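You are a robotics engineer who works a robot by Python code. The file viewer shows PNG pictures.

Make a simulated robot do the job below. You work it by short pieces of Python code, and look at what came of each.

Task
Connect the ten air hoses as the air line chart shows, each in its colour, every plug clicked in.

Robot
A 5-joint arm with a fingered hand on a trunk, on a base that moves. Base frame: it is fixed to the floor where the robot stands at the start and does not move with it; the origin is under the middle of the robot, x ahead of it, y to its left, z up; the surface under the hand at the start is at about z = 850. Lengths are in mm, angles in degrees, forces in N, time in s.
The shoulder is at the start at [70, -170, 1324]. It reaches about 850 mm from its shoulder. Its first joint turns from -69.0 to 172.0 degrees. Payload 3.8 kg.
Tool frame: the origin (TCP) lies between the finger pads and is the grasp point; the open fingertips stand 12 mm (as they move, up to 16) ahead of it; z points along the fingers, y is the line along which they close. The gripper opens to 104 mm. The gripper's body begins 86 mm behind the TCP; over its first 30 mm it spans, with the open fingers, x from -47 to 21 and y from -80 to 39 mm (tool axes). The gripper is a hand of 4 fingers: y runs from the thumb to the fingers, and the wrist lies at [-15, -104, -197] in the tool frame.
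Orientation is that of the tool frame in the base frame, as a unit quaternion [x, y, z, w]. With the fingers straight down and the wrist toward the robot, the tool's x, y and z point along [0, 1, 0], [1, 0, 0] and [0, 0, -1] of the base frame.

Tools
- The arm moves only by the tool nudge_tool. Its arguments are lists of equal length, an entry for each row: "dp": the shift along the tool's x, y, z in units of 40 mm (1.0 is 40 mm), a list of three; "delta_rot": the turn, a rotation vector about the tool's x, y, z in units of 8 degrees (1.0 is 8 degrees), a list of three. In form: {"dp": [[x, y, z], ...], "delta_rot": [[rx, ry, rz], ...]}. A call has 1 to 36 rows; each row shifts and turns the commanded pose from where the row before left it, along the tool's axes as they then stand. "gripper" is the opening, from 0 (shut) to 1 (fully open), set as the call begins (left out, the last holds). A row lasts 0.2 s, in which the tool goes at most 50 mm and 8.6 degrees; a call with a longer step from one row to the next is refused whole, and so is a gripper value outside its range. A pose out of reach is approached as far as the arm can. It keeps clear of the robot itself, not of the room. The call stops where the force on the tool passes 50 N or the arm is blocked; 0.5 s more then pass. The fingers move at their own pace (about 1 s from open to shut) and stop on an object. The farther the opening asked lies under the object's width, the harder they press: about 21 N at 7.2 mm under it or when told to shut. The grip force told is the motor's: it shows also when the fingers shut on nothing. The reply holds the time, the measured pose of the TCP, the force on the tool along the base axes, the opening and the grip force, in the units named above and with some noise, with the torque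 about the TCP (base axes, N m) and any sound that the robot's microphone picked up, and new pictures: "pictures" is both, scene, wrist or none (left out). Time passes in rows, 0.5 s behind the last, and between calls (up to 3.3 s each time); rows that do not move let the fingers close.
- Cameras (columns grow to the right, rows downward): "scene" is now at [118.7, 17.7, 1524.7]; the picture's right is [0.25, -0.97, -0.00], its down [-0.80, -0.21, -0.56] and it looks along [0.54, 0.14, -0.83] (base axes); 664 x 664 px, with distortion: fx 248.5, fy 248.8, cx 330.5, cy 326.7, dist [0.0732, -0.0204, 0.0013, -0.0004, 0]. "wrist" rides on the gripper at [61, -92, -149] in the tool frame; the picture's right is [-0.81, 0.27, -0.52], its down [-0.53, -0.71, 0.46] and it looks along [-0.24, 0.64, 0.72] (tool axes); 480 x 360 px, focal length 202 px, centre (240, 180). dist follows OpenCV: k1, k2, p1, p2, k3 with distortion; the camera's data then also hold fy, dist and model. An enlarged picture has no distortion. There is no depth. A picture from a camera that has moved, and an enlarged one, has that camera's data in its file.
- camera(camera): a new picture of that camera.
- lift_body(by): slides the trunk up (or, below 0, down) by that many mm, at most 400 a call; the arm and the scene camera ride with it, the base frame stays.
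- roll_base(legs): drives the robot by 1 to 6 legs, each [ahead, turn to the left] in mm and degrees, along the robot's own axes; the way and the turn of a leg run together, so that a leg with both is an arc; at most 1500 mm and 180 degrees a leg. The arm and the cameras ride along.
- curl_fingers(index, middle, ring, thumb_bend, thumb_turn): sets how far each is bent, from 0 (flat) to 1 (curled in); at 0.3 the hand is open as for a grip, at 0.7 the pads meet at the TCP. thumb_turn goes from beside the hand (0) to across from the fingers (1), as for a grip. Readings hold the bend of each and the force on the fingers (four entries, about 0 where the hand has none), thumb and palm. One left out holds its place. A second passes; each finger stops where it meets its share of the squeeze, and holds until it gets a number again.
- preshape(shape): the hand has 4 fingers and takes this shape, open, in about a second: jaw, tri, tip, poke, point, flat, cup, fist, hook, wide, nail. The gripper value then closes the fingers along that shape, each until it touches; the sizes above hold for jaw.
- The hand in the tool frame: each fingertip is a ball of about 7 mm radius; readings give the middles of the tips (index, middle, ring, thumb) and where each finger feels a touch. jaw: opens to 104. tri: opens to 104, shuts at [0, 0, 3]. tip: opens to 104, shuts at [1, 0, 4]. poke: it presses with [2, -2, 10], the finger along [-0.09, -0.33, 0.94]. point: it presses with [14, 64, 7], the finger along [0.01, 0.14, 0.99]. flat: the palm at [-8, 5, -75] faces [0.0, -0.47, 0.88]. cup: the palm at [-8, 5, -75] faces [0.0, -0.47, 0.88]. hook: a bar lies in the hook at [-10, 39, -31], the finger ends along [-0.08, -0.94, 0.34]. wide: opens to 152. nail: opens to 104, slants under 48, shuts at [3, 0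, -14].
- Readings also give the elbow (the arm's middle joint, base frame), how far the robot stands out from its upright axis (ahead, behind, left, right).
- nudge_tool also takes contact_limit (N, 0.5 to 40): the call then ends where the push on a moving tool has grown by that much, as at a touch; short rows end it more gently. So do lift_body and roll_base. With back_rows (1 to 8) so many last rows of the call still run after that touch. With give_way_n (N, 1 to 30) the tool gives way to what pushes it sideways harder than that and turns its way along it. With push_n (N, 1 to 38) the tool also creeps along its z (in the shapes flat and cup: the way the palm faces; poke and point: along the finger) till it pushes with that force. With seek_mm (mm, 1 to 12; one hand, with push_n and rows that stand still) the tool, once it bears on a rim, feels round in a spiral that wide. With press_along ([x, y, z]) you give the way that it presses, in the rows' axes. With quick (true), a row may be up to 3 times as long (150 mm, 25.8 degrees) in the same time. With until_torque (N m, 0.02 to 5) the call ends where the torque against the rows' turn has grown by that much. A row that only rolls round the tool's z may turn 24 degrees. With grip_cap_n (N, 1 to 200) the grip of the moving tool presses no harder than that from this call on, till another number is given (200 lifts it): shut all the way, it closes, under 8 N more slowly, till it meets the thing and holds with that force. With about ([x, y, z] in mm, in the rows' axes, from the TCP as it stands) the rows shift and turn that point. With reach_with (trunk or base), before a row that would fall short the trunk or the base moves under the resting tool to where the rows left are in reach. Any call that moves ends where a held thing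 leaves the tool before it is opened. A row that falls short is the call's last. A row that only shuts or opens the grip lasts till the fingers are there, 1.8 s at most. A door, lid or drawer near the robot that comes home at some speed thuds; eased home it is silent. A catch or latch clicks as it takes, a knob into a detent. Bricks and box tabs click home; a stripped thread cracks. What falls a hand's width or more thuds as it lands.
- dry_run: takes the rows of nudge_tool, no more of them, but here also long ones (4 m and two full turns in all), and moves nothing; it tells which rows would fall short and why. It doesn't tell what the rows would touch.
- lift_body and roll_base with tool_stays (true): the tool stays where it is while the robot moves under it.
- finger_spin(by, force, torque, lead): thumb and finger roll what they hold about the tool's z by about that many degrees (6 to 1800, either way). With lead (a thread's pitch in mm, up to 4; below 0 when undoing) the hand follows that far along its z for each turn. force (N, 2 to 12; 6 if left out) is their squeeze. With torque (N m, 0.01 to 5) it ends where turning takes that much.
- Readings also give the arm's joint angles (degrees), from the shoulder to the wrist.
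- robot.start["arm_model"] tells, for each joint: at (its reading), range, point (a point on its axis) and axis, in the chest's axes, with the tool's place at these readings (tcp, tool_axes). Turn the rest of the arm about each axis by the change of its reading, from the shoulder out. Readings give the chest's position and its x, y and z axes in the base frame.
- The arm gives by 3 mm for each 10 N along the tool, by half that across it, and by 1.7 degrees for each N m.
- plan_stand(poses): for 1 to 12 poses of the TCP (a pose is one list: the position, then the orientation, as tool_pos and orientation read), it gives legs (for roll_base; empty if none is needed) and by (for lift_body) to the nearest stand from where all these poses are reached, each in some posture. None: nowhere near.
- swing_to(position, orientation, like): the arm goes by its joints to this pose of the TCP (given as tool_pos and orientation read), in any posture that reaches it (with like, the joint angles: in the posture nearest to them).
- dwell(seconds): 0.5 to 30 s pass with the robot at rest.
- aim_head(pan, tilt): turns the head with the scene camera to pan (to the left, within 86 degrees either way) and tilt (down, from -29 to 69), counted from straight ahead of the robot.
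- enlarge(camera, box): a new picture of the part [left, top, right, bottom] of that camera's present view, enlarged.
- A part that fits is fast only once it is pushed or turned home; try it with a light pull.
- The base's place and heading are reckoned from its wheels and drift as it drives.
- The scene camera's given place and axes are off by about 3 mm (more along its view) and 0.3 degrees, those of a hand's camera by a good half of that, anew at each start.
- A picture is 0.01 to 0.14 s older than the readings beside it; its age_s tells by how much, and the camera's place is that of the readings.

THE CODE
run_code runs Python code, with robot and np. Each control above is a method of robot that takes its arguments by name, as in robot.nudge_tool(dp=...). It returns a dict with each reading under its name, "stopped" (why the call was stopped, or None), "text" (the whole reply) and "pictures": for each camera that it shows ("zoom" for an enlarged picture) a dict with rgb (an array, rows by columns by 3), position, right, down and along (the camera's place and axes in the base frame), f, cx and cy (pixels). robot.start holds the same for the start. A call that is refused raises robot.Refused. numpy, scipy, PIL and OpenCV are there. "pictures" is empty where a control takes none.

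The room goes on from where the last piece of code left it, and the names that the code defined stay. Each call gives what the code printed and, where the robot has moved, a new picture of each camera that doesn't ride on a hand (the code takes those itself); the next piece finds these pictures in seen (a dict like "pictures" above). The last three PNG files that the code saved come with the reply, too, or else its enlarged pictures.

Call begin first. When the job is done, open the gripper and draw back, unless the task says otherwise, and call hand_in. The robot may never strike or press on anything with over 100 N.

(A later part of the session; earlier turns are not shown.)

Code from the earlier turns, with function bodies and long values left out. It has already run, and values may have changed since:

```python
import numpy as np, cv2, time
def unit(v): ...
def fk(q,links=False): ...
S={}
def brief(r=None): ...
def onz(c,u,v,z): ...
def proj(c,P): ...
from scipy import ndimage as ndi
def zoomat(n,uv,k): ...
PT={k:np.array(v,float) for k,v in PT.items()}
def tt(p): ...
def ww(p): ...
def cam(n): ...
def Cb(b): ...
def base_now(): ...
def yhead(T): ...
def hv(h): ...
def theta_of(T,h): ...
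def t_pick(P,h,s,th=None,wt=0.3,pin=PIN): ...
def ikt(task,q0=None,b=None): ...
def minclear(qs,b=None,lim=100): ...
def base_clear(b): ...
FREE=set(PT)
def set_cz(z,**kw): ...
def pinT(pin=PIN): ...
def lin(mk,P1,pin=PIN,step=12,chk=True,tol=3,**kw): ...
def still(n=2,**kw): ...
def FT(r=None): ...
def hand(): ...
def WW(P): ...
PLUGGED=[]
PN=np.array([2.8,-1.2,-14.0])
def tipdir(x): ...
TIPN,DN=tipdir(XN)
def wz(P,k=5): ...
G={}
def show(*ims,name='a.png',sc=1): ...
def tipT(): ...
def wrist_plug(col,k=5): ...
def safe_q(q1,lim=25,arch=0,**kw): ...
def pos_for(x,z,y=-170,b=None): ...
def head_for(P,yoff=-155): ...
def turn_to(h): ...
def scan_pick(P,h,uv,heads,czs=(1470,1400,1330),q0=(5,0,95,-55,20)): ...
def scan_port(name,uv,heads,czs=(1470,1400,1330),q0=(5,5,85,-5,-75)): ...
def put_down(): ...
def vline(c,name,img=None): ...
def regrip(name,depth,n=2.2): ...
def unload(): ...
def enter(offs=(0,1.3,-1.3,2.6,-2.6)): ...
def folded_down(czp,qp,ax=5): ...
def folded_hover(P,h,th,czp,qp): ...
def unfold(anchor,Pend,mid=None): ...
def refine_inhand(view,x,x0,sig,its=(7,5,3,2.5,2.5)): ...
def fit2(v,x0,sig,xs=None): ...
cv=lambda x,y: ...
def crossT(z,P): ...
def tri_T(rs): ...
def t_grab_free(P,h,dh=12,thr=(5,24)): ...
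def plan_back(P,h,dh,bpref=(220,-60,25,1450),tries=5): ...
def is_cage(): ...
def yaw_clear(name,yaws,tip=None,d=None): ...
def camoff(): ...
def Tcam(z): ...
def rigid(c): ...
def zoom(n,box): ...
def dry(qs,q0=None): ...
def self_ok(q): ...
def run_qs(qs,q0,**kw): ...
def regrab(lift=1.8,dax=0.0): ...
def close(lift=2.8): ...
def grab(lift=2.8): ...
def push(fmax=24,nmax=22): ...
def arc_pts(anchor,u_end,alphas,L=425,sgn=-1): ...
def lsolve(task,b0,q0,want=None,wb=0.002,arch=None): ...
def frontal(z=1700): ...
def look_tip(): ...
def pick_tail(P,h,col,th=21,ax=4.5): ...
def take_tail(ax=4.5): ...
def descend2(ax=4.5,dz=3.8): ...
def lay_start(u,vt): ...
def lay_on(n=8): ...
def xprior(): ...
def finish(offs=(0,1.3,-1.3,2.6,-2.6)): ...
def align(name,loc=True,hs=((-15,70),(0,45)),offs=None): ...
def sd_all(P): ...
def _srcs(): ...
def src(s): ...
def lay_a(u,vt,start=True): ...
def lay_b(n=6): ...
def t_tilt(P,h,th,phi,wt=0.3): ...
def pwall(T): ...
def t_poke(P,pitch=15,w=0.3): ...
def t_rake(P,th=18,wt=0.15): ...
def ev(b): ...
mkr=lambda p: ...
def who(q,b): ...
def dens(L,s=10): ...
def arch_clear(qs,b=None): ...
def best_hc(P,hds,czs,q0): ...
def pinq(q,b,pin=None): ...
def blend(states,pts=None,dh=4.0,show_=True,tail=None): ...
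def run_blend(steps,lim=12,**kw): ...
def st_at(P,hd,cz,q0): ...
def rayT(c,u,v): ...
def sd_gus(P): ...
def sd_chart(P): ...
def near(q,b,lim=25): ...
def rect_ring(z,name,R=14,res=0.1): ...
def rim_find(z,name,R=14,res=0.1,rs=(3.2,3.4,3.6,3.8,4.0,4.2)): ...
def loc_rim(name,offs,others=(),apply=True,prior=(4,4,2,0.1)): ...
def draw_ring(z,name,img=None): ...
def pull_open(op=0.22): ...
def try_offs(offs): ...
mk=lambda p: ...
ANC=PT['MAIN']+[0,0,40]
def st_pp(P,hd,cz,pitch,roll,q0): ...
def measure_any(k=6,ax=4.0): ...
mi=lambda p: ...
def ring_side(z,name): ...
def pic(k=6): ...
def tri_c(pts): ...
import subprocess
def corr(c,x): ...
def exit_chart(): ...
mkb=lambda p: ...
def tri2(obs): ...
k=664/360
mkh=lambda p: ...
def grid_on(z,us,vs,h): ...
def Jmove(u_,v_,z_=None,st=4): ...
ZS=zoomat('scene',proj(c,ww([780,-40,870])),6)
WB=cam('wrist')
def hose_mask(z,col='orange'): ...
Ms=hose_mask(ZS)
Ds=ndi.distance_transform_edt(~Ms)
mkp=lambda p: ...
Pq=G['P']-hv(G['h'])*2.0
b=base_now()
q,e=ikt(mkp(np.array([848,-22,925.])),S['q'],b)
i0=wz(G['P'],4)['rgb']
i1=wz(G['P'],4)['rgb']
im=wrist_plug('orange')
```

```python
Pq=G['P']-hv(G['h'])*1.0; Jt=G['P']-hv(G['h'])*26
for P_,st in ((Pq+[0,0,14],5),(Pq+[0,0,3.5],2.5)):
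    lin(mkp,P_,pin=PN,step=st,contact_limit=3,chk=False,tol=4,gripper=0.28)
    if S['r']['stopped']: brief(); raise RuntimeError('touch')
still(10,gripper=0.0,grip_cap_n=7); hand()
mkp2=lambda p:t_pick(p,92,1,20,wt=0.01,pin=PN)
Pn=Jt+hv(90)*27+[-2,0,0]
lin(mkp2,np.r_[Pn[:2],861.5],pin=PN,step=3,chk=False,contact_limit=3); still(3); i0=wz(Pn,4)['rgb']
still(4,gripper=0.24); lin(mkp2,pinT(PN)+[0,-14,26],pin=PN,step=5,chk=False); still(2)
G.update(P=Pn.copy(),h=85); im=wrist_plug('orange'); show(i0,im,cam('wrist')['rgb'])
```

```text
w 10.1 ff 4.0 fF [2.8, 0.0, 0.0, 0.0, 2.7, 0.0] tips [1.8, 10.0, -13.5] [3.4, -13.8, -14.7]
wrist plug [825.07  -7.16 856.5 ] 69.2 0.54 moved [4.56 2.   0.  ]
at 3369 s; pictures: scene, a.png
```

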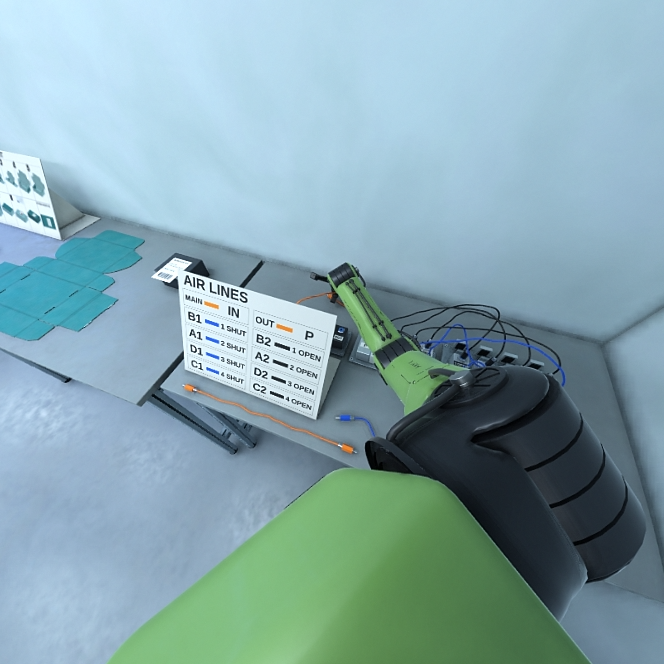

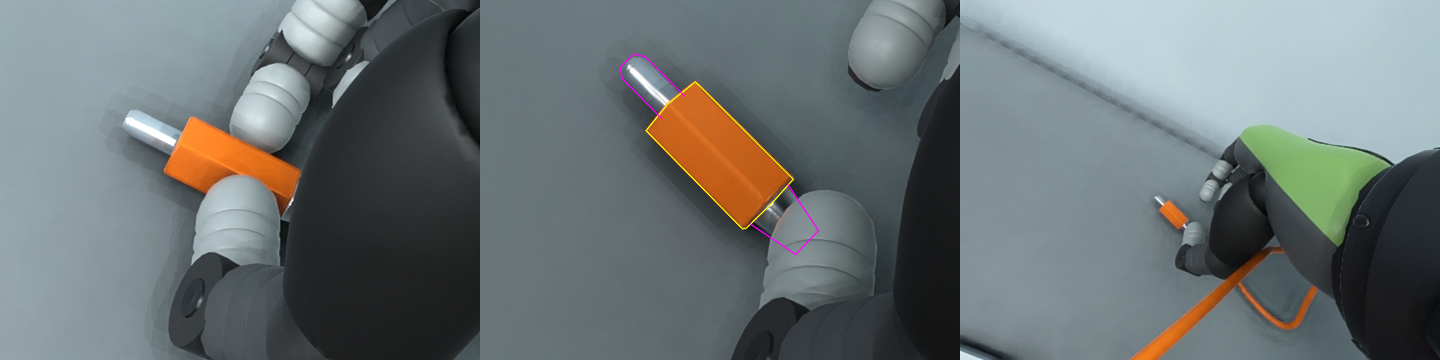

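```python
ax=7.0; Pin_=G['P']-hv(G['h'])*ax; G['h']=83; G['P']=Pin_+hv(83)*ax; G['th']=22
descend2(ax=ax)
im=grab(0.3); still(6,gripper=0.0,grip_cap_n=10); hand(); print(is_cage(),S['r'].get('touch'),G['x'],G['d'],G['tip']); show(im)
```

```text
at [0.64 0.08 3.7 ] [-0.03  0.    0.19] theta 26.0 None
close at [1.05 0.02 5.1 ] [-0.04  0.05  0.  ]
w 8.9 ff 4.2 fF [4.0, 0.1, 0.0, 0.0, 4.3, 0.1] tips [3.1, 10.6, -13.4] [3.1, -13.8, -16.0]
w 7.1 ff 4.8 fF [4.8, 0.0, 0.0, 0.1, 4.7, 0.0] tips [4.9, 10.1, -12.5] [3.6, -14.1, -14.5]
inhand [ 6.51 -0.18  3.68 17.18  4.58 -2.68] score 0.50 [0.49, 0.49, 0.26, 0.5] cage True
w 7.1 ff 4.5 fF [4.8, 0.1, 0.0, 0.0, 4.7, 0.1] tips [4.9, 10.1, -12.5] [3.6, -14.1, -14.5]
True [[4.0, 4.5, -9.0], None, None, [4.5, -8.8, -10.2]] [ 6.51 -0.18  3.68 17.18  4.58 -2.68] [0.95 0.08 0.29] [32.67  1.21 -0.91]
at 3382 s; pictures: scene, a.png
```

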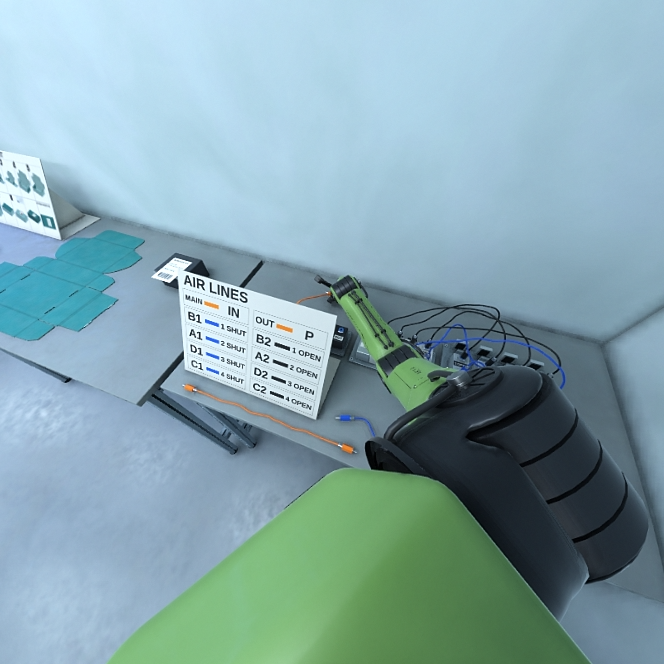

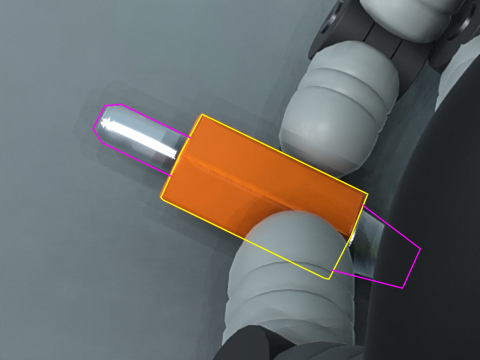

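```python
set_cz(1478); hand()
mkl=lambda p:t_pick(p,86,1,20,wt=0.01,pin=PN)
for P_ in ((825,-75,1085),(822,-140,1150)):
    lin(mkl,np.array(P_,float),pin=PN,step=9,tol=12); print(pinT(PN).round(0),FT(),round(arch_clear([S['q']])),np.linalg.norm(pinT(PN-22*DN)-ANC).round(0))
still(2); hand()
c=cam('scene'); ZS=zoomat('scene',proj(c,ww([760,-60,1020])),3.5); WB=cam('wrist'); show(ZS['rgb'],WB['rgb'])
```

```text
w 7.1 ff 4.5 fF [4.9, 0.0, 0.0, 0.0, 4.7, 0.0] tips [4.9, 10.1, -12.5] [3.6, -14.1, -14.5]
[ 826.  -75. 1085.] [ 0.16 -0.39  0.1 ] 101 258.0
[ 821. -141. 1151.] [-0.07 -1.17 -0.4 ] 106 335.0
w 7.1 ff 4.1 fF [5.0, 0.1, 0.0, 0.0, 4.9, 0.0] tips [4.9, 10.1, -12.5] [3.6, -14.1, -14.5]
at 3390 s; pictures: scene, a.png
```

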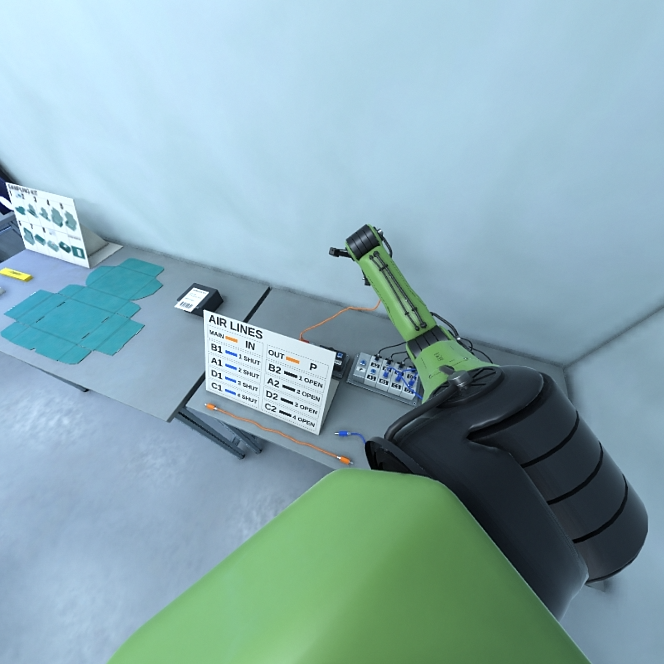

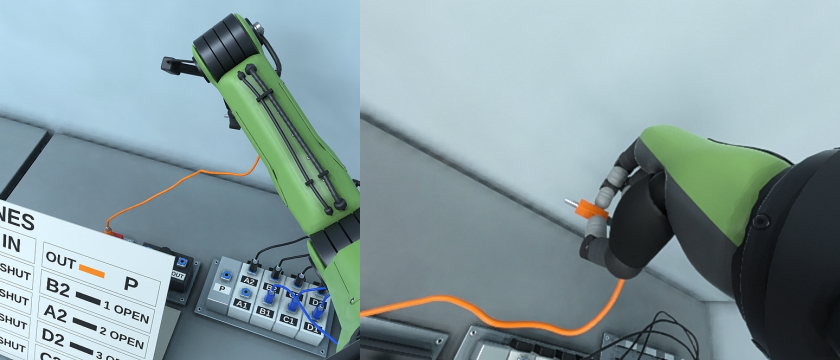

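```python
im=measure_any(ax=6.5)
G['dfix']=unit(np.array([G['d'][0],max(G['d'][1],0.02),G['d'][2]])); print(G['dfix'])
for hd_,cz in ((60,1400),(62,1400),(62,1430),(64,1430),(64,1460)):
    b=base_now(); b[2:]=hd_,cz
    for dz in (90,50,-12):
        q,e=ikt(mi(PT['IN']+[0,0,dz]),np.array([-15,22,89,8,-62.]),b)
        print(hd_,cz,dz,q.round(0),'yh %.0f'%yhead(Cb(b)@fk(q)),minclear([q],b,lim=50),round(arch_clear([q],b)))
qA,e=ikt(mkl(np.array([830,-40,1040.])),S['q'])
sA=(55.2,1478,qA); sB=st_at((765,-25,985),58,1460,(-5,25,80,10,-60)); sC=st_at((700,-30,975),61,1440,(-10,30,85,10,-55))
steps=blend([sA,sB,sC],tail=ANC); show(im)
```

```text
inhand [ 6.21 -0.18  3.64 10.34  2.08  1.09] score 0.53 [0.53, 0.52, 0.24, 0.5] cage True
[0.98 0.04 0.18]
60 1400 90 [-17.  31. 110. -11. -56.] yh 117 {'arm-chart': 28, 'hand-chart': 4} 26
60 1400 50 [-16.  26. 102.  -5. -60.] yh 116 {'arm-chart': 28, 'hand-chart': 15} 28
60 1400 -12 [-13.  20.  88.   5. -66.] yh 114 {'hand-table': 34, 'hand-blocks': 4, 'arm-chart': 35, 'hand-chart': 10} 49
62 1400 90 [-20.  38. 108.  -5. -50.] yh 123 {'arm-chart': 40, 'hand-chart': 14} 14
62 1400 50 [-18.  31. 101.  -1. -56.] yh 120 {'arm-chart': 39, 'hand-chart': 26} 11
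62 1400 -12 [-14.  23.  88.   7. -63.] yh 117 {'hand-table': 34, 'hand-blocks': 4, 'arm-chart': 45, 'hand-chart': 12} 34
62 1430 90 [-19.  32. 103.  -3. -55.] yh 121 {'arm-chart': 35, 'hand-chart': 10} 28
62 1430 50 [-17.  27.  95.   2. -60.] yh 118 {'arm-chart': 35, 'hand-chart': 22} 25
62 1430 -12 [-12.  20.  81.  12. -65.] yh 116 {'hand-table': 34, 'hand-blocks': 4, 'arm-chart': 41, 'hand-chart': 12} 41
64 1430 90 [-21.  38. 102.   3. -50.] yh 126 {'arm-chart': 47, 'hand-chart': 19} 22
64 1430 50 [-19.  31.  95.   6. -56.] yh 122 {'arm-chart': 45, 'hand-chart': 30} 12
64 1430 -12 [-14.  23.  80.  15. -63.] yh 119 {'hand-table': 34, 'hand-blocks': 4, 'hand-chart': 12} 28
64 1460 90 [-19.  32.  97.   5. -55.] yh 123 {'arm-chart': 41, 'hand-chart': 14} 33
64 1460 50 [-17.  27.  88.  10. -59.] yh 120 {'arm-chart': 40, 'hand-chart': 27} 27
64 1460 -12 [-11.  20.  72.  20. -65.] yh 117 {'hand-table': 34, 'hand-blocks': 4, 'arm-chart': 46, 'hand-chart': 12} 38
55 1477 [ 24.  32.  85. -87.  51.] P [ 824. -108. 1114.] d [ 0.1  1.  -0.2] mid [ 824. -108. 1114.] {} 101 | {} 101 L 294
55 1478 [ 24.  28.  78. -75.  55.] P [ 827.  -75. 1078.] d [ 0.1  1.  -0.1] mid [ 827.  -74. 1077.] {} 99 | {} 99 L 255
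55 1478 [ 26.  25.  68. -63.  59.] P [ 831.  -41. 1041.] d [0.1 1.  0.1] mid [ 830.  -41. 1041.] {} 100 | {} 100 L 221
56 1475 [ 20.  26.  74. -53.  39.] P [ 819.  -39. 1037.] d [-0.3  1.  -0.1] mid [ 821.  -44. 1040.] {} 88 | {} 88 L 216
56 1472 [ 14.  26.  78. -42.  19.] P [ 808.  -36. 1033.] d [-0.5  0.8 -0.3] mid [ 810.  -42. 1036.] {} 78 | {} 76 L 209
57 1469 [  9.  26.  81. -31.  -1.] P [ 796.  -33. 1029.] d [-0.6  0.6 -0.6] mid [ 798.  -39. 1032.] {} 70 | {} 68 L 198
57 1466 [  5.  26.  81. -20. -21.] P [ 785.  -31. 1025.] d [-0.5  0.3 -0.8] mid [ 787.  -36. 1028.] {'arm-chart': 42} 60 | {'arm-chart': 38} 59 L 185
58 1463 [  2.  25.  80.  -9. -41.] P [ 773.  -28. 1021.] d [-0.3  0.1 -0.9] mid [ 775.  -34. 1024.] {'arm-chart': 37} 46 | {'arm-chart': 35} 45 L 169
58 1460 [  0.  24.  78.   1. -61.] P [ 761.  -26. 1017.] d [ 0. -0. -1.] mid [ 764.  -31. 1020.] {'arm-chart': 35} 34 | {'arm-chart': 38} 34 L 153
60 1450 [ -6.  26.  85.   1. -59.] P [ 729.  -29. 1012.] d [ 0.  0. -1.] mid [ 736.  -44. 1022.] {'arm-chart': 38} 25 | {'arm-chart': 34, 'hand-chart': 44} 26 L 132
61 1440 [-12.  28.  91.   1. -58.] P [ 697.  -31. 1007.] d [ 0. -0. -1.] mid [ 704.  -46. 1017.] {'arm-chart': 34, 'hand-chart': 38} 20 | {'arm-chart': 34, 'hand-chart': 33} 19 L 117
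at 3390 s; pictures: a.png
```

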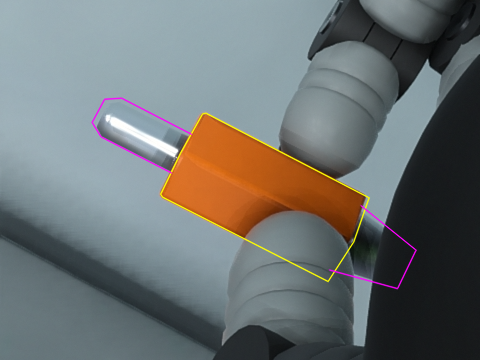

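```python
sC=st_at((700,-30,975),62.8,1432,(-10,30,85,10,-55))
steps=blend([sA,sB,sC],tail=ANC,show_=False)
run_blend(steps); hand(); print(S['r'].get('touch'),FT())
im=measure_any(ax=6.2); c=cam('scene'); show(im,cam('wrist')['rgb'],zoomat('scene',proj(c,ww([740,-20,940])),5)['rgb'])
```

```text
w 6.9 ff 4.3 fF [5.1, 0.1, 0.0, 0.0, 5.2, 0.0] tips [4.9, 10.1, -12.5] [3.6, -14.1, -14.5]
[[2.1, 4.4, -8.9], None, None, [1.5, -8.0, -9.7]] [1.54 0.54 0.  ]
inhand [ 6.68 -0.1   3.9  16.99  6.02  4.46] score 0.52 [0.51, 0.5, 0.23, 0.52] cage True
at 3412 s; pictures: scene, a.png
```

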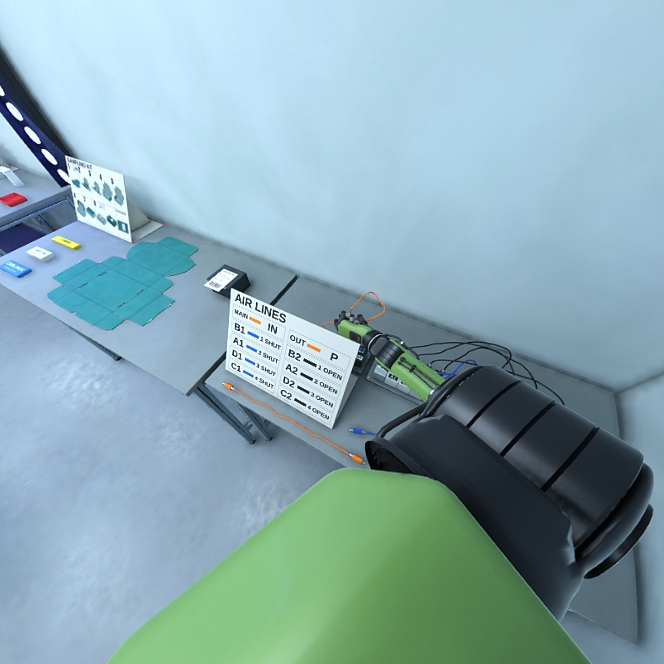

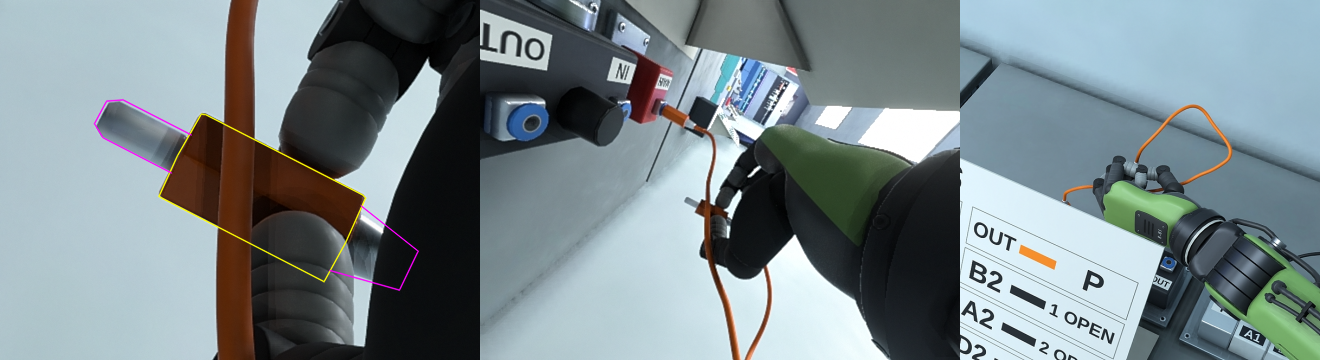

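```python
G['x']=np.array([6.3,-0.18,3.7,11,2.3,0]); G['tip'],G['d']=tipdir(G['x']); G['dfix']=G['d'].copy()
lin(mi,np.array([730,-30,980.]),pin=G['tip'],step=8); lin(mi,np.array([728,-35,1025.]),pin=G['tip'],step=8); still(2); print(FT(),minclear([S['q']]))
c=cam('scene'); ZS=zoomat('scene',proj(c,ww([720,-20,970])),5); WB=cam('wrist')
Ms=hose_mask(ZS); Ds=ndi.distance_transform_edt(~Ms)
show(WB['rgb'],ZS['rgb'])
```

```text
[-0.18  0.17  0.04] {'hand-blocks': 79, 'arm-chart': 59, 'hand-chart': 55}
at 3416 s; pictures: scene, a.png
```

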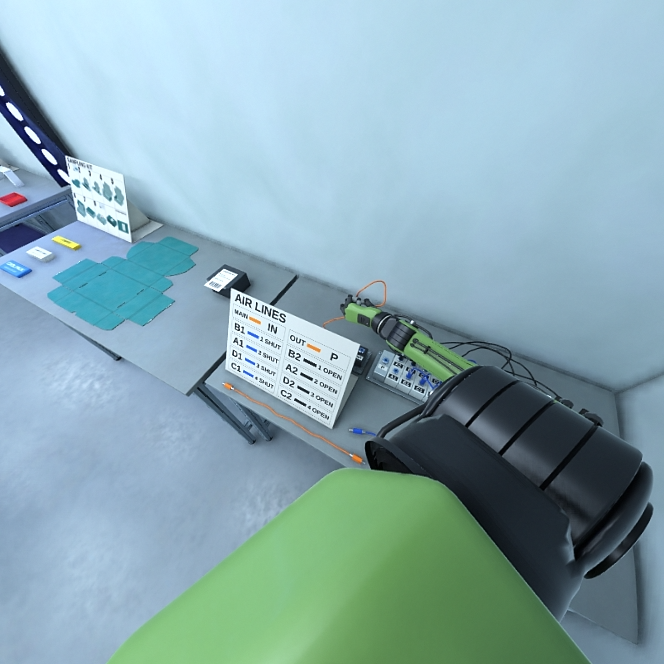

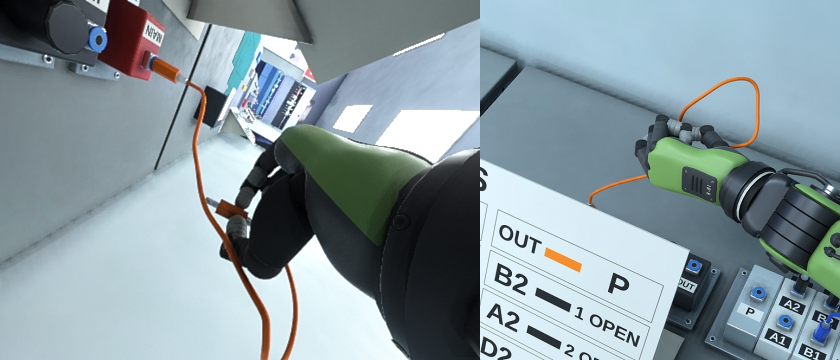

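```python
s1=st_at((745,-110,1110),55,1478,(-8,45,85,10,-40))
s2=st_at((740,-195,1165),47,1478,s1[2])
s3=st_at((670,-225,1150),43,1478,s2[2])
steps=blend([s1,s2,s3],tail=ANC,dh=4)
run_blend(steps); hand(); print(FT())
c=cam('scene'); ZS=zoomat('scene',proj(c,ww([700,-100,1050])),3.5); WB=cam('wrist'); show(WB['rgb'],ZS['rgb'])
```

```text
59 1457 [-17.  46. 101.  -1. -41.] P [ 733.  -74. 1099.] d [-0.  0. -1.] mid [ 716.  -34. 1078.] {} 49 | {} 32 L 222
55 1478 [-18.  50. 104.  -3. -38.] P [ 742. -112. 1142.] d [ 0.  0. -1.] mid [ 727.  -70. 1121.] {} 41 | {} 37 L 278
52 1478 [-21.  56. 104.   6. -33.] P [ 740. -140. 1161.] d [ 0.  0. -1.] mid [ 732. -112. 1161.] {} 22 | {} 5 L 309
50 1478 [-23.  63. 104.  14. -29.] P [ 739. -169. 1179.] d [ 0.  0. -1.] mid [ 732. -141. 1179.] {} -4 | {} -3 L 340
47 1478 [-25.  71. 103.  22. -25.] P [ 737. -197. 1197.] d [ 0. -0. -1.] mid [ 731. -169. 1197.] {} 17 | {} 17 L 371
45 1478 [-29.  71. 106.  24. -28.] P [ 702. -212. 1190.] d [ 0. -0. -1.] mid [ 699. -193. 1190.] {} 14 | {} 15 L 371
43 1478 [-32.  71. 109.  27. -31.] P [ 667. -228. 1182.] d [ 0. -0. -1.] mid [ 664. -209. 1182.] {} 26 | {} 29 L 374
w 4.4 ff 4.0 fF [5.8, 0.1, 0.0, 0.0, 6.8, 0.0] tips [2.8, 8.9, -12.7] [2.7, -13.7, -13.6]
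[0.54 0.75 0.7 ]
at 3431 s; pictures: scene, a.png
```

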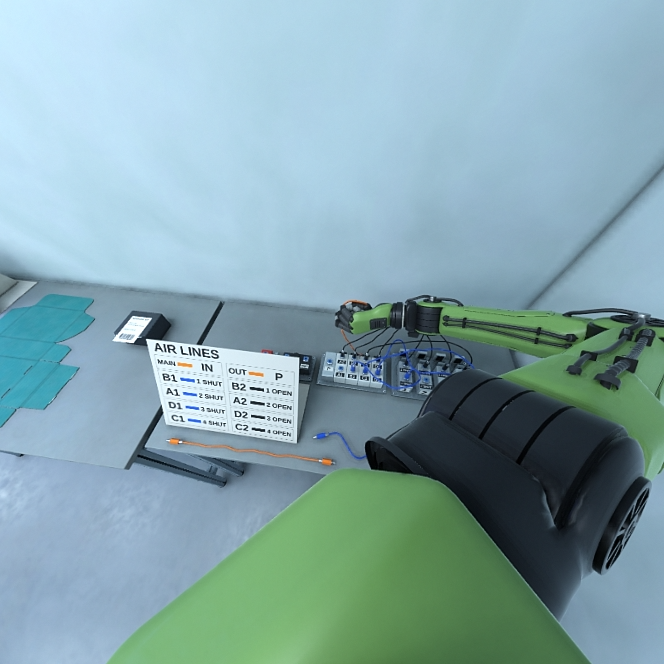

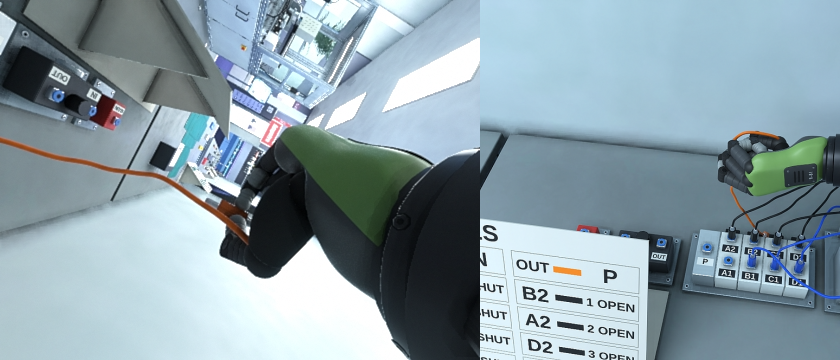

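```python
print(S['r']['text'][:1500])
z1=zoomat('scene',proj(c,ww([670,-240,960])),7); z2=wz(PT['MAIN'],6); z3=zoomat('scene',proj(c,ww(pinT(PN))),7); z4=wz(pinT(PN)+[0,0,-10],2.5)
show(z1['rgb'],z3['rgb'],name='a.png',sc=1.6); show(z2['rgb'],z4['rgb'],name='b.png',sc=1.4)
print(subprocess.run("cd /workdir/runs/start0; ls -la now.json printed.txt; head -c 1500 now.json",shell=True,capture_output=True,text=True).stdout)
```

```text
time_s: 3430.4
tool_pos: [707.3, 66.3, 1183.5]
orientation: [-0.465, 0.615, 0.366, 0.521]
force: [0.2, 0.9, 0.7]
ft_torque: [0.05, 0.01, 0.02]
width: 4.4
finger_force: 4.0
shape: nail
bend: [0.75, 0.99, 1.0, 0.5, 1.0]
finger forces: [5.8, 0.1, 0.0, 0.0, 6.8, 0.0]
fingertips: [[2.8, 8.9, -12.7], [-8.3, -2.7, -56.0], [-24.6, -4.8, -64.2], [2.7, -13.7, -13.6]]
touch: [[3.9, 4.2, -9.0], -, -, [3.3, -8.1, -9.1]]
joint angles: [-32.2, 71.0, 0.0, 108.8, 0.0, 27.0, -30.6]
elbow: [704.2, -393.9, 1370.7]
trunk travel left (down, up): [-932.0, 8.0]
robot x, y, heading: [240.4, -229.8, 66.1]
stands out: [458.0, 272.0, 309.0, 563.0]
chest position: [239.9, -230.4, 1478.4]
chest axes: [[0.4041, 0.9147, 0.0011], [-0.9147, 0.4041, 0.0009], [0.0004, -0.0014, 1.0]]
head pan, tilt: [-34.1, 53.2]
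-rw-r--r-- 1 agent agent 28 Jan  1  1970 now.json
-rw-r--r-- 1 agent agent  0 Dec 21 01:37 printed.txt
{"scene": "pics/4089_scene"}
at 3434 s; pictures: a.png, b.png
```

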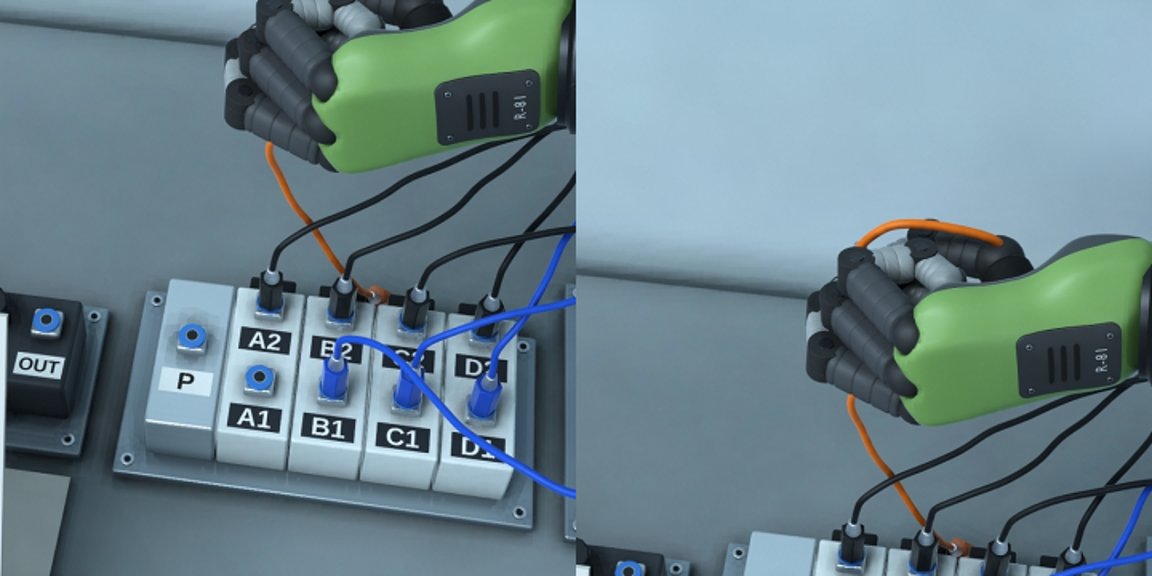

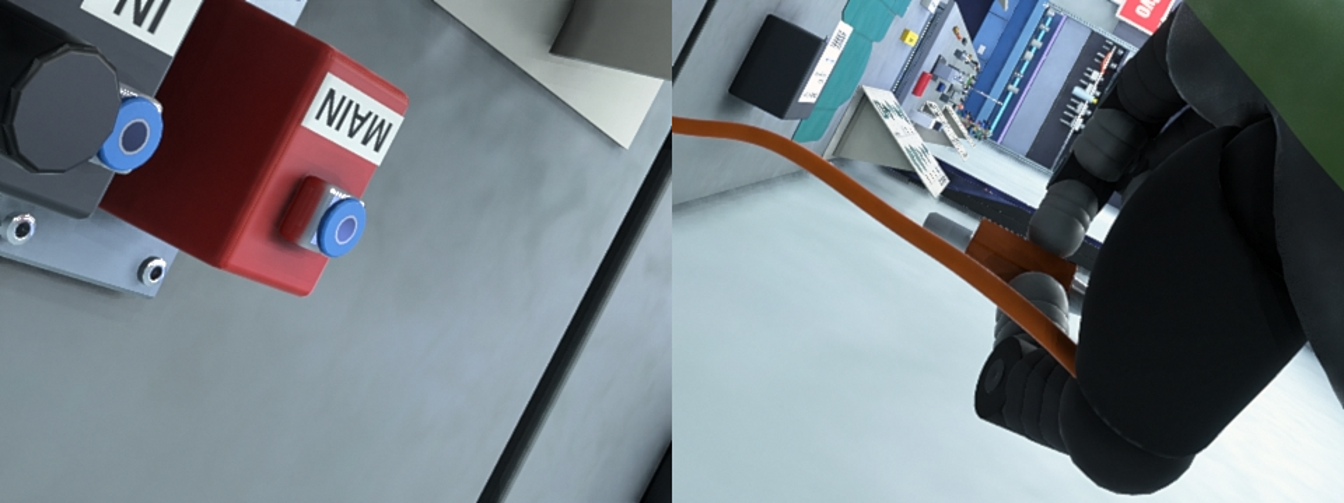

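```python
import time
if 'MAIN' in PLUGGED: PLUGGED.remove('MAIN')
FREE.add('MAIN')
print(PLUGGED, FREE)
src('upd brief hand cam zoom zoomat wz look overview show save ray rayT onz proj tri2 hose_mask')
```

```text
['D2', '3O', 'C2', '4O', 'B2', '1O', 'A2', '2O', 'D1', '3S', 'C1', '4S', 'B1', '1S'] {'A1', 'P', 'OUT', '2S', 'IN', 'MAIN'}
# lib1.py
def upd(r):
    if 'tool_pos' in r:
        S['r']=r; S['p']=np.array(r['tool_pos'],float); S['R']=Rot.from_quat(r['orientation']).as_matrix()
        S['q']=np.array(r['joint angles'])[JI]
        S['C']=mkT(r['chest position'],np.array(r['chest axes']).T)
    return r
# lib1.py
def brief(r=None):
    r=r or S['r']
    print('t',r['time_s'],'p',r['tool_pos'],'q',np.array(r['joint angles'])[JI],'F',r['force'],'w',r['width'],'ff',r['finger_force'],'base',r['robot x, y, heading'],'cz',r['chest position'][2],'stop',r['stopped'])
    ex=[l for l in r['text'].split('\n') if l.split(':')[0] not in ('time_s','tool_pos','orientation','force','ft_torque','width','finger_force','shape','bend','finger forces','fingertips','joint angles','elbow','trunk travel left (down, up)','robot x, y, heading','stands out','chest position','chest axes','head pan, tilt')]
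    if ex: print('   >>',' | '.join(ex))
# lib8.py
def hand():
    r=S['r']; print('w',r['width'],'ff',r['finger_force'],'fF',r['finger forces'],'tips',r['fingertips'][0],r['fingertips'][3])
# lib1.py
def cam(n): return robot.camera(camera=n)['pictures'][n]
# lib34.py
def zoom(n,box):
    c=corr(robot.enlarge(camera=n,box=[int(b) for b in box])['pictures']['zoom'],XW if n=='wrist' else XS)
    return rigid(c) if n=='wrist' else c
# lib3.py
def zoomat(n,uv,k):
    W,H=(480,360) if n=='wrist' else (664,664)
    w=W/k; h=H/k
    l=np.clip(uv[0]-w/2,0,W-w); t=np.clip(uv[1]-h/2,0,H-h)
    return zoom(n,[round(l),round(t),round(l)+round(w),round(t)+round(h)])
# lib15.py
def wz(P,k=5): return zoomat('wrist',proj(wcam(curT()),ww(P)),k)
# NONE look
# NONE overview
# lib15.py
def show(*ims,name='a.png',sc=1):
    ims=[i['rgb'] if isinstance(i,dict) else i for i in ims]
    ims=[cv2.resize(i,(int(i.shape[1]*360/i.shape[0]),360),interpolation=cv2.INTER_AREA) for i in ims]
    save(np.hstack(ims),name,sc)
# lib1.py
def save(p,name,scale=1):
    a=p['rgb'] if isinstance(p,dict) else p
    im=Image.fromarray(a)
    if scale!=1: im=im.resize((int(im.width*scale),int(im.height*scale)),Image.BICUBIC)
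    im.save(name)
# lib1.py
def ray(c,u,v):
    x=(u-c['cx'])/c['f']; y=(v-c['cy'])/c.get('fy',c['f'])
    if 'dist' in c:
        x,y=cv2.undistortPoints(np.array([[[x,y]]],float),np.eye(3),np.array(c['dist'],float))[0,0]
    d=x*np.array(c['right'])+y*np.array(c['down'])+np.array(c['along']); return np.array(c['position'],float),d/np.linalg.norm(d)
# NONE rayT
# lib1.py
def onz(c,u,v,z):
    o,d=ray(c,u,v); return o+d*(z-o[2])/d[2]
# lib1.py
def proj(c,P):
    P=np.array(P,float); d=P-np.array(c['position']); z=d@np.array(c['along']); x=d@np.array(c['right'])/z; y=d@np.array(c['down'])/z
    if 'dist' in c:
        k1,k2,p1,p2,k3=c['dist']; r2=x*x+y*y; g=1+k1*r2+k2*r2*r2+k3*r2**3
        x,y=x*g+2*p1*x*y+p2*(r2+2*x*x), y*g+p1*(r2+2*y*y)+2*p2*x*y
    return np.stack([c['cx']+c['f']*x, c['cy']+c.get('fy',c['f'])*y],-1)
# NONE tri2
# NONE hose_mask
at 3434 s; pictures: none, as the robot has not moved
```

```python
src('fk ikt q_pp q_dir q_at t_pick t_grab t_grab_free t_ins msolve mreport lsolve clear minclear near who arch_clear base_clear')
```

```text
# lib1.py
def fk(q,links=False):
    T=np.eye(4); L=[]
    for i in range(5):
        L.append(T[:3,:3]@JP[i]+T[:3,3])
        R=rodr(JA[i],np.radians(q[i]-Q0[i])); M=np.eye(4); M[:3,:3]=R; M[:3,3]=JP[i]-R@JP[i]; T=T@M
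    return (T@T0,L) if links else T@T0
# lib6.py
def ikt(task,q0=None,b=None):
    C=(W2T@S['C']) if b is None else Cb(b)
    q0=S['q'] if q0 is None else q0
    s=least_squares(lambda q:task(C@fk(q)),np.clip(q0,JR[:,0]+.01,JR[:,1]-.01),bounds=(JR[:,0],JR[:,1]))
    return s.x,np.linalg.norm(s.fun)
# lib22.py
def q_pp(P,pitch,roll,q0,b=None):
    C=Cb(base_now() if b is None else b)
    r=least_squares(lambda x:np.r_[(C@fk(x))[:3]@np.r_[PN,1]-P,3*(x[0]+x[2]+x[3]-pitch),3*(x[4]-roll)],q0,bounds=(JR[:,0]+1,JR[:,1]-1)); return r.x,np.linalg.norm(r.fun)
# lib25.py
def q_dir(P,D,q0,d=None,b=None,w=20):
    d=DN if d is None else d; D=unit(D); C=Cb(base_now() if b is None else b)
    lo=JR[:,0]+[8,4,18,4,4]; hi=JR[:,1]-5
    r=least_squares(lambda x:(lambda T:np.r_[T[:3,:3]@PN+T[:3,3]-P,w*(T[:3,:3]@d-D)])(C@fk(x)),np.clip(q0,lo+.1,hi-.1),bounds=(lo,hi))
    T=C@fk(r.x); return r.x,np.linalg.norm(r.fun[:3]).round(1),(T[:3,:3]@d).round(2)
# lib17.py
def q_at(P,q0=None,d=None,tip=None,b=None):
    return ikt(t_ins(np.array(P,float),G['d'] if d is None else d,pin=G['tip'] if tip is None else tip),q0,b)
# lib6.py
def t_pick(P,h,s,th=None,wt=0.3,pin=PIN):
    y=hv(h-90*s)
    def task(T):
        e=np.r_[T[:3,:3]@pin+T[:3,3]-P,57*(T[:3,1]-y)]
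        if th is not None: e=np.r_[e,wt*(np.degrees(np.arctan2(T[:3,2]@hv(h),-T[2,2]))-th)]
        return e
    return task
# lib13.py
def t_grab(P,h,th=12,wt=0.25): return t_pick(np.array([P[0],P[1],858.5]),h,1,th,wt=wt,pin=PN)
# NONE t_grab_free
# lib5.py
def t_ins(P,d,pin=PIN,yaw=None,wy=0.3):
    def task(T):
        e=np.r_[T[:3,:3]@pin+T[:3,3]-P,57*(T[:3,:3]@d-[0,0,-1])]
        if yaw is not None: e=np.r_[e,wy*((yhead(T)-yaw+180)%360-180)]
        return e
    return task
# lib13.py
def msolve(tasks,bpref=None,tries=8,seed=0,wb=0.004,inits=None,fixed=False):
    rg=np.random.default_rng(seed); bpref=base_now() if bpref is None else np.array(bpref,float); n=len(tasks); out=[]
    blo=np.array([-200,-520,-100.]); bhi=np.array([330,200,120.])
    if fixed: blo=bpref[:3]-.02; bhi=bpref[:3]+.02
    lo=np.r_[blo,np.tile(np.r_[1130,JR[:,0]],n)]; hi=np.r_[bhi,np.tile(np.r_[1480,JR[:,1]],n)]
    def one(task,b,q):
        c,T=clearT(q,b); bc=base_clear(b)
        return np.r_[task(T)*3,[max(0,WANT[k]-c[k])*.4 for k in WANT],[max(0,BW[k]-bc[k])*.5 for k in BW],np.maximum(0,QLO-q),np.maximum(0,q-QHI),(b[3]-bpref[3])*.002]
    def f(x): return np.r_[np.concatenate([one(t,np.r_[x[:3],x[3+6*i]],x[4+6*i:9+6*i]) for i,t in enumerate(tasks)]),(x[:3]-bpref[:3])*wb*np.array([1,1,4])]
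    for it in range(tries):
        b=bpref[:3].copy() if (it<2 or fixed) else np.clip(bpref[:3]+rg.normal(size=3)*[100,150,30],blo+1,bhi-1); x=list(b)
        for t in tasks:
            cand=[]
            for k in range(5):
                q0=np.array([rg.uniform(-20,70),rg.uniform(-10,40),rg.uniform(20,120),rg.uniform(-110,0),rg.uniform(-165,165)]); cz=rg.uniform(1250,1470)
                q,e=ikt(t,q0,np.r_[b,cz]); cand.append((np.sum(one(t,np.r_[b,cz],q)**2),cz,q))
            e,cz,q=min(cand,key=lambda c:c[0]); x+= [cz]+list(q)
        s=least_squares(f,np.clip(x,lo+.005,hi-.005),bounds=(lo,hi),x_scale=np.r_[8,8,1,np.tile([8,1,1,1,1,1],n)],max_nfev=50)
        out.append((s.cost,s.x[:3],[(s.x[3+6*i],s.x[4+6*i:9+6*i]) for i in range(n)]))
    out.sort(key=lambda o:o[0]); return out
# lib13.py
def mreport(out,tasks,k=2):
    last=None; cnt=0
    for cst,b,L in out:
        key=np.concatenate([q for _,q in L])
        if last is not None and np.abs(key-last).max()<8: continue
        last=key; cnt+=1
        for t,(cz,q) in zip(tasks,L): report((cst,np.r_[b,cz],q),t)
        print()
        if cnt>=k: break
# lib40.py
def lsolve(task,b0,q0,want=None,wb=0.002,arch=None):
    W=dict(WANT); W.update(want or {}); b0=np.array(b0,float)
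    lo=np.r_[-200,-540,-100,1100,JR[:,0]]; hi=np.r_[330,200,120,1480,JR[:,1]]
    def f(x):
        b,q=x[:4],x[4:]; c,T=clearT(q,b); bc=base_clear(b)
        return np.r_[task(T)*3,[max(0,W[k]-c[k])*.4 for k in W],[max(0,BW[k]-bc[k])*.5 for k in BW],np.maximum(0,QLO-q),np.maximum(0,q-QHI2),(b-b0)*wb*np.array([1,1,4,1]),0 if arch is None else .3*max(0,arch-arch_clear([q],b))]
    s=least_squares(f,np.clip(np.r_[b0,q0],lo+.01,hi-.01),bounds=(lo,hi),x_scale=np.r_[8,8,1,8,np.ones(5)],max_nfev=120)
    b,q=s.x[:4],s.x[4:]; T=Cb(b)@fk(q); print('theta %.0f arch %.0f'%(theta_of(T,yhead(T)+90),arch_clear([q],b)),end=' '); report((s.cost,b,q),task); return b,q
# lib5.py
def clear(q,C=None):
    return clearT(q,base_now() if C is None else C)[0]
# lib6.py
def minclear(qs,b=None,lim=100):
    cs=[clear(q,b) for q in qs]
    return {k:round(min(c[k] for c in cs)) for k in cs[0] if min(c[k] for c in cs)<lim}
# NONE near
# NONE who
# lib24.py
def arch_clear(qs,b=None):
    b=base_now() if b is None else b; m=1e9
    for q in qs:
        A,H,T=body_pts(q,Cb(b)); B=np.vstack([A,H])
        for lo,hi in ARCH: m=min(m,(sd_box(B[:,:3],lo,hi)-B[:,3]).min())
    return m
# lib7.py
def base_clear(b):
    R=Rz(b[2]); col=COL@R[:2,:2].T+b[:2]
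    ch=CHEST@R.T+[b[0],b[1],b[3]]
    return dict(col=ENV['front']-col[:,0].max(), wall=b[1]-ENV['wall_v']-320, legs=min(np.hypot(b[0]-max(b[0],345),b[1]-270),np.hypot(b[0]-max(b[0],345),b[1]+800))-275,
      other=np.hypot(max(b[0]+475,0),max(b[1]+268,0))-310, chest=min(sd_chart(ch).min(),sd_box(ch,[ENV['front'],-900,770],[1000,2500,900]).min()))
at 3434 s; pictures: none, as the robot has not moved
```

```python
src('base_now go_base turn_to set_cz route safe_q lin shift5 still carry blend run_blend st_at st_pp best_hc lay lay_a lay_b frontal')
```

```text
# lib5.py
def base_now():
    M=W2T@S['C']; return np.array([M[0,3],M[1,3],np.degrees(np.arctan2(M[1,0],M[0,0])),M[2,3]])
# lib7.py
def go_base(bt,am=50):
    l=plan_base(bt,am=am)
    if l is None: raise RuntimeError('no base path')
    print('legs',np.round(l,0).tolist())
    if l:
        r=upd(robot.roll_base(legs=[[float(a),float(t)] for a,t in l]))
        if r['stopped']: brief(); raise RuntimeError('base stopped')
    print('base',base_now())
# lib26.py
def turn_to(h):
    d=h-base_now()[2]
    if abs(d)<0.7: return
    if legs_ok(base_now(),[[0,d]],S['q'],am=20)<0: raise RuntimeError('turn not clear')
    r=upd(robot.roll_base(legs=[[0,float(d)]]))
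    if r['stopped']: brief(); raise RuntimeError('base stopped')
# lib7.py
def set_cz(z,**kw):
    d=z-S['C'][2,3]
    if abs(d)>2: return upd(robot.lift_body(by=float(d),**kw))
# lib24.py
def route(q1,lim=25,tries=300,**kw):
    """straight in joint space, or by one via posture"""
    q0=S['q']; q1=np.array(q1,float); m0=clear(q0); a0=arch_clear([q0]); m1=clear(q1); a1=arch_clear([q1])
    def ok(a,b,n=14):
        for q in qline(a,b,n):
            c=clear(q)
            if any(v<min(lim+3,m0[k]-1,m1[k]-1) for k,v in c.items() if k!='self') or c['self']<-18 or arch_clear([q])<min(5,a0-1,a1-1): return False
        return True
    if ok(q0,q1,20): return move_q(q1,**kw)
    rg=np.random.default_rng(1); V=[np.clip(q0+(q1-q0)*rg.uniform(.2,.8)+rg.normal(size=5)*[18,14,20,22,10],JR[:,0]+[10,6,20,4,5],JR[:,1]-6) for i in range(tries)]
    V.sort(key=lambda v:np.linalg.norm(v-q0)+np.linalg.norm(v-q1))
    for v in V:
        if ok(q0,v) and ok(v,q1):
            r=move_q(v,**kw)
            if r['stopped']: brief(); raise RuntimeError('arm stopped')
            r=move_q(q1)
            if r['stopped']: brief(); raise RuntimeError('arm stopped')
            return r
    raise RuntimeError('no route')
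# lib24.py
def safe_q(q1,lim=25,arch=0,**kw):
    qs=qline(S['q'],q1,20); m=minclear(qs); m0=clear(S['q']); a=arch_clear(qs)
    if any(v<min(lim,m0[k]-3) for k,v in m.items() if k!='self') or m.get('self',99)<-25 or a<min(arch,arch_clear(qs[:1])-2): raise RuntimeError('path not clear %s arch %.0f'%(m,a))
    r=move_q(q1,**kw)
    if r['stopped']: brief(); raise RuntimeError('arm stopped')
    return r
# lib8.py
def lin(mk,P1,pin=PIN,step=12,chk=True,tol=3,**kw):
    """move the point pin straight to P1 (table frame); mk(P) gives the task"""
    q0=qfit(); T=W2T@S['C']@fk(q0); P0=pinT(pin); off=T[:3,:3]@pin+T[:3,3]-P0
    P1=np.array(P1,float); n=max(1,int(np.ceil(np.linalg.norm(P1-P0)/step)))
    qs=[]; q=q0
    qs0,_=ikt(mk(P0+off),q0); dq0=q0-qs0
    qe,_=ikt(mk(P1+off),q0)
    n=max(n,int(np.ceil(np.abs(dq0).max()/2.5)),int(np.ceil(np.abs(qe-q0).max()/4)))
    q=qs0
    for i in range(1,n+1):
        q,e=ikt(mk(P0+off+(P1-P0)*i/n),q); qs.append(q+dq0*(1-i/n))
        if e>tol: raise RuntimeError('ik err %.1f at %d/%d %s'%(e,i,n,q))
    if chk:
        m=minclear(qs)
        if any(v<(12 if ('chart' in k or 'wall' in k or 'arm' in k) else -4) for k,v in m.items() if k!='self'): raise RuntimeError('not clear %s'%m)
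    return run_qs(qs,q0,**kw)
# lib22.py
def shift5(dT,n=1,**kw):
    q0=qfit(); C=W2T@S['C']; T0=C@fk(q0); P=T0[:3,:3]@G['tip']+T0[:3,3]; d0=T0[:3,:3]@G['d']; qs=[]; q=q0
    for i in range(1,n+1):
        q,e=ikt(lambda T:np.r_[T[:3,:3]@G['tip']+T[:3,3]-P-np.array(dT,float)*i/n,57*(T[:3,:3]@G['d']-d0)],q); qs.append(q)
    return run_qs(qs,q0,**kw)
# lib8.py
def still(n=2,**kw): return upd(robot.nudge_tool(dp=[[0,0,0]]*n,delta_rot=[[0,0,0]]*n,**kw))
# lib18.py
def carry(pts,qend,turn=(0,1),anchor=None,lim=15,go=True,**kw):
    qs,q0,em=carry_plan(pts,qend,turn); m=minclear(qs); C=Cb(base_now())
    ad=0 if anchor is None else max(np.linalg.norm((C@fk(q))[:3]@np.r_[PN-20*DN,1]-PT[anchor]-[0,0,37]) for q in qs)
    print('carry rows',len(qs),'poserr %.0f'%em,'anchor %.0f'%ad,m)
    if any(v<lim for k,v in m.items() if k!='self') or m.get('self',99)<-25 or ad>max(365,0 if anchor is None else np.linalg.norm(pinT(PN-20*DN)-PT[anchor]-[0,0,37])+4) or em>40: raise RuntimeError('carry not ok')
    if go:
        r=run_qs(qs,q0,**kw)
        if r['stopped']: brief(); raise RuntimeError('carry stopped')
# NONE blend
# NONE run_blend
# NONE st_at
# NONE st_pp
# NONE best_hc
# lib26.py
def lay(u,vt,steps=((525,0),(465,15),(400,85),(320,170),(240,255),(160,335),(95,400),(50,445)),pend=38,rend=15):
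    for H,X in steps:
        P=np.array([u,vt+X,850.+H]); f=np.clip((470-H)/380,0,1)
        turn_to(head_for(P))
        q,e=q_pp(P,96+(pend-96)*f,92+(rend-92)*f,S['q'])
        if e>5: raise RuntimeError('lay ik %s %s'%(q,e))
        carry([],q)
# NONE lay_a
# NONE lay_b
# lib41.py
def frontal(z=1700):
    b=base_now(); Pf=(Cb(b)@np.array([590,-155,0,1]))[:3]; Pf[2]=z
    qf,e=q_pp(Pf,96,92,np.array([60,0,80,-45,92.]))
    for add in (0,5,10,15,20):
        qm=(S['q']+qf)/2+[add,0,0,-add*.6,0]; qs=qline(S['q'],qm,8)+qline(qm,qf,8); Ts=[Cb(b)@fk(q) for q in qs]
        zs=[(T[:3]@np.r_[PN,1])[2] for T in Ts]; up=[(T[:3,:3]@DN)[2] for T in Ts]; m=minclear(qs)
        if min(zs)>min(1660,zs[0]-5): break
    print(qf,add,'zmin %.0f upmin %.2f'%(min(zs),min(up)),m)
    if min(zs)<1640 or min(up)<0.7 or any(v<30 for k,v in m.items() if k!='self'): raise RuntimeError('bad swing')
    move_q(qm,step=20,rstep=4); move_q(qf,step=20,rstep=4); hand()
at 3434 s; pictures: none, as the robot has not moved
```

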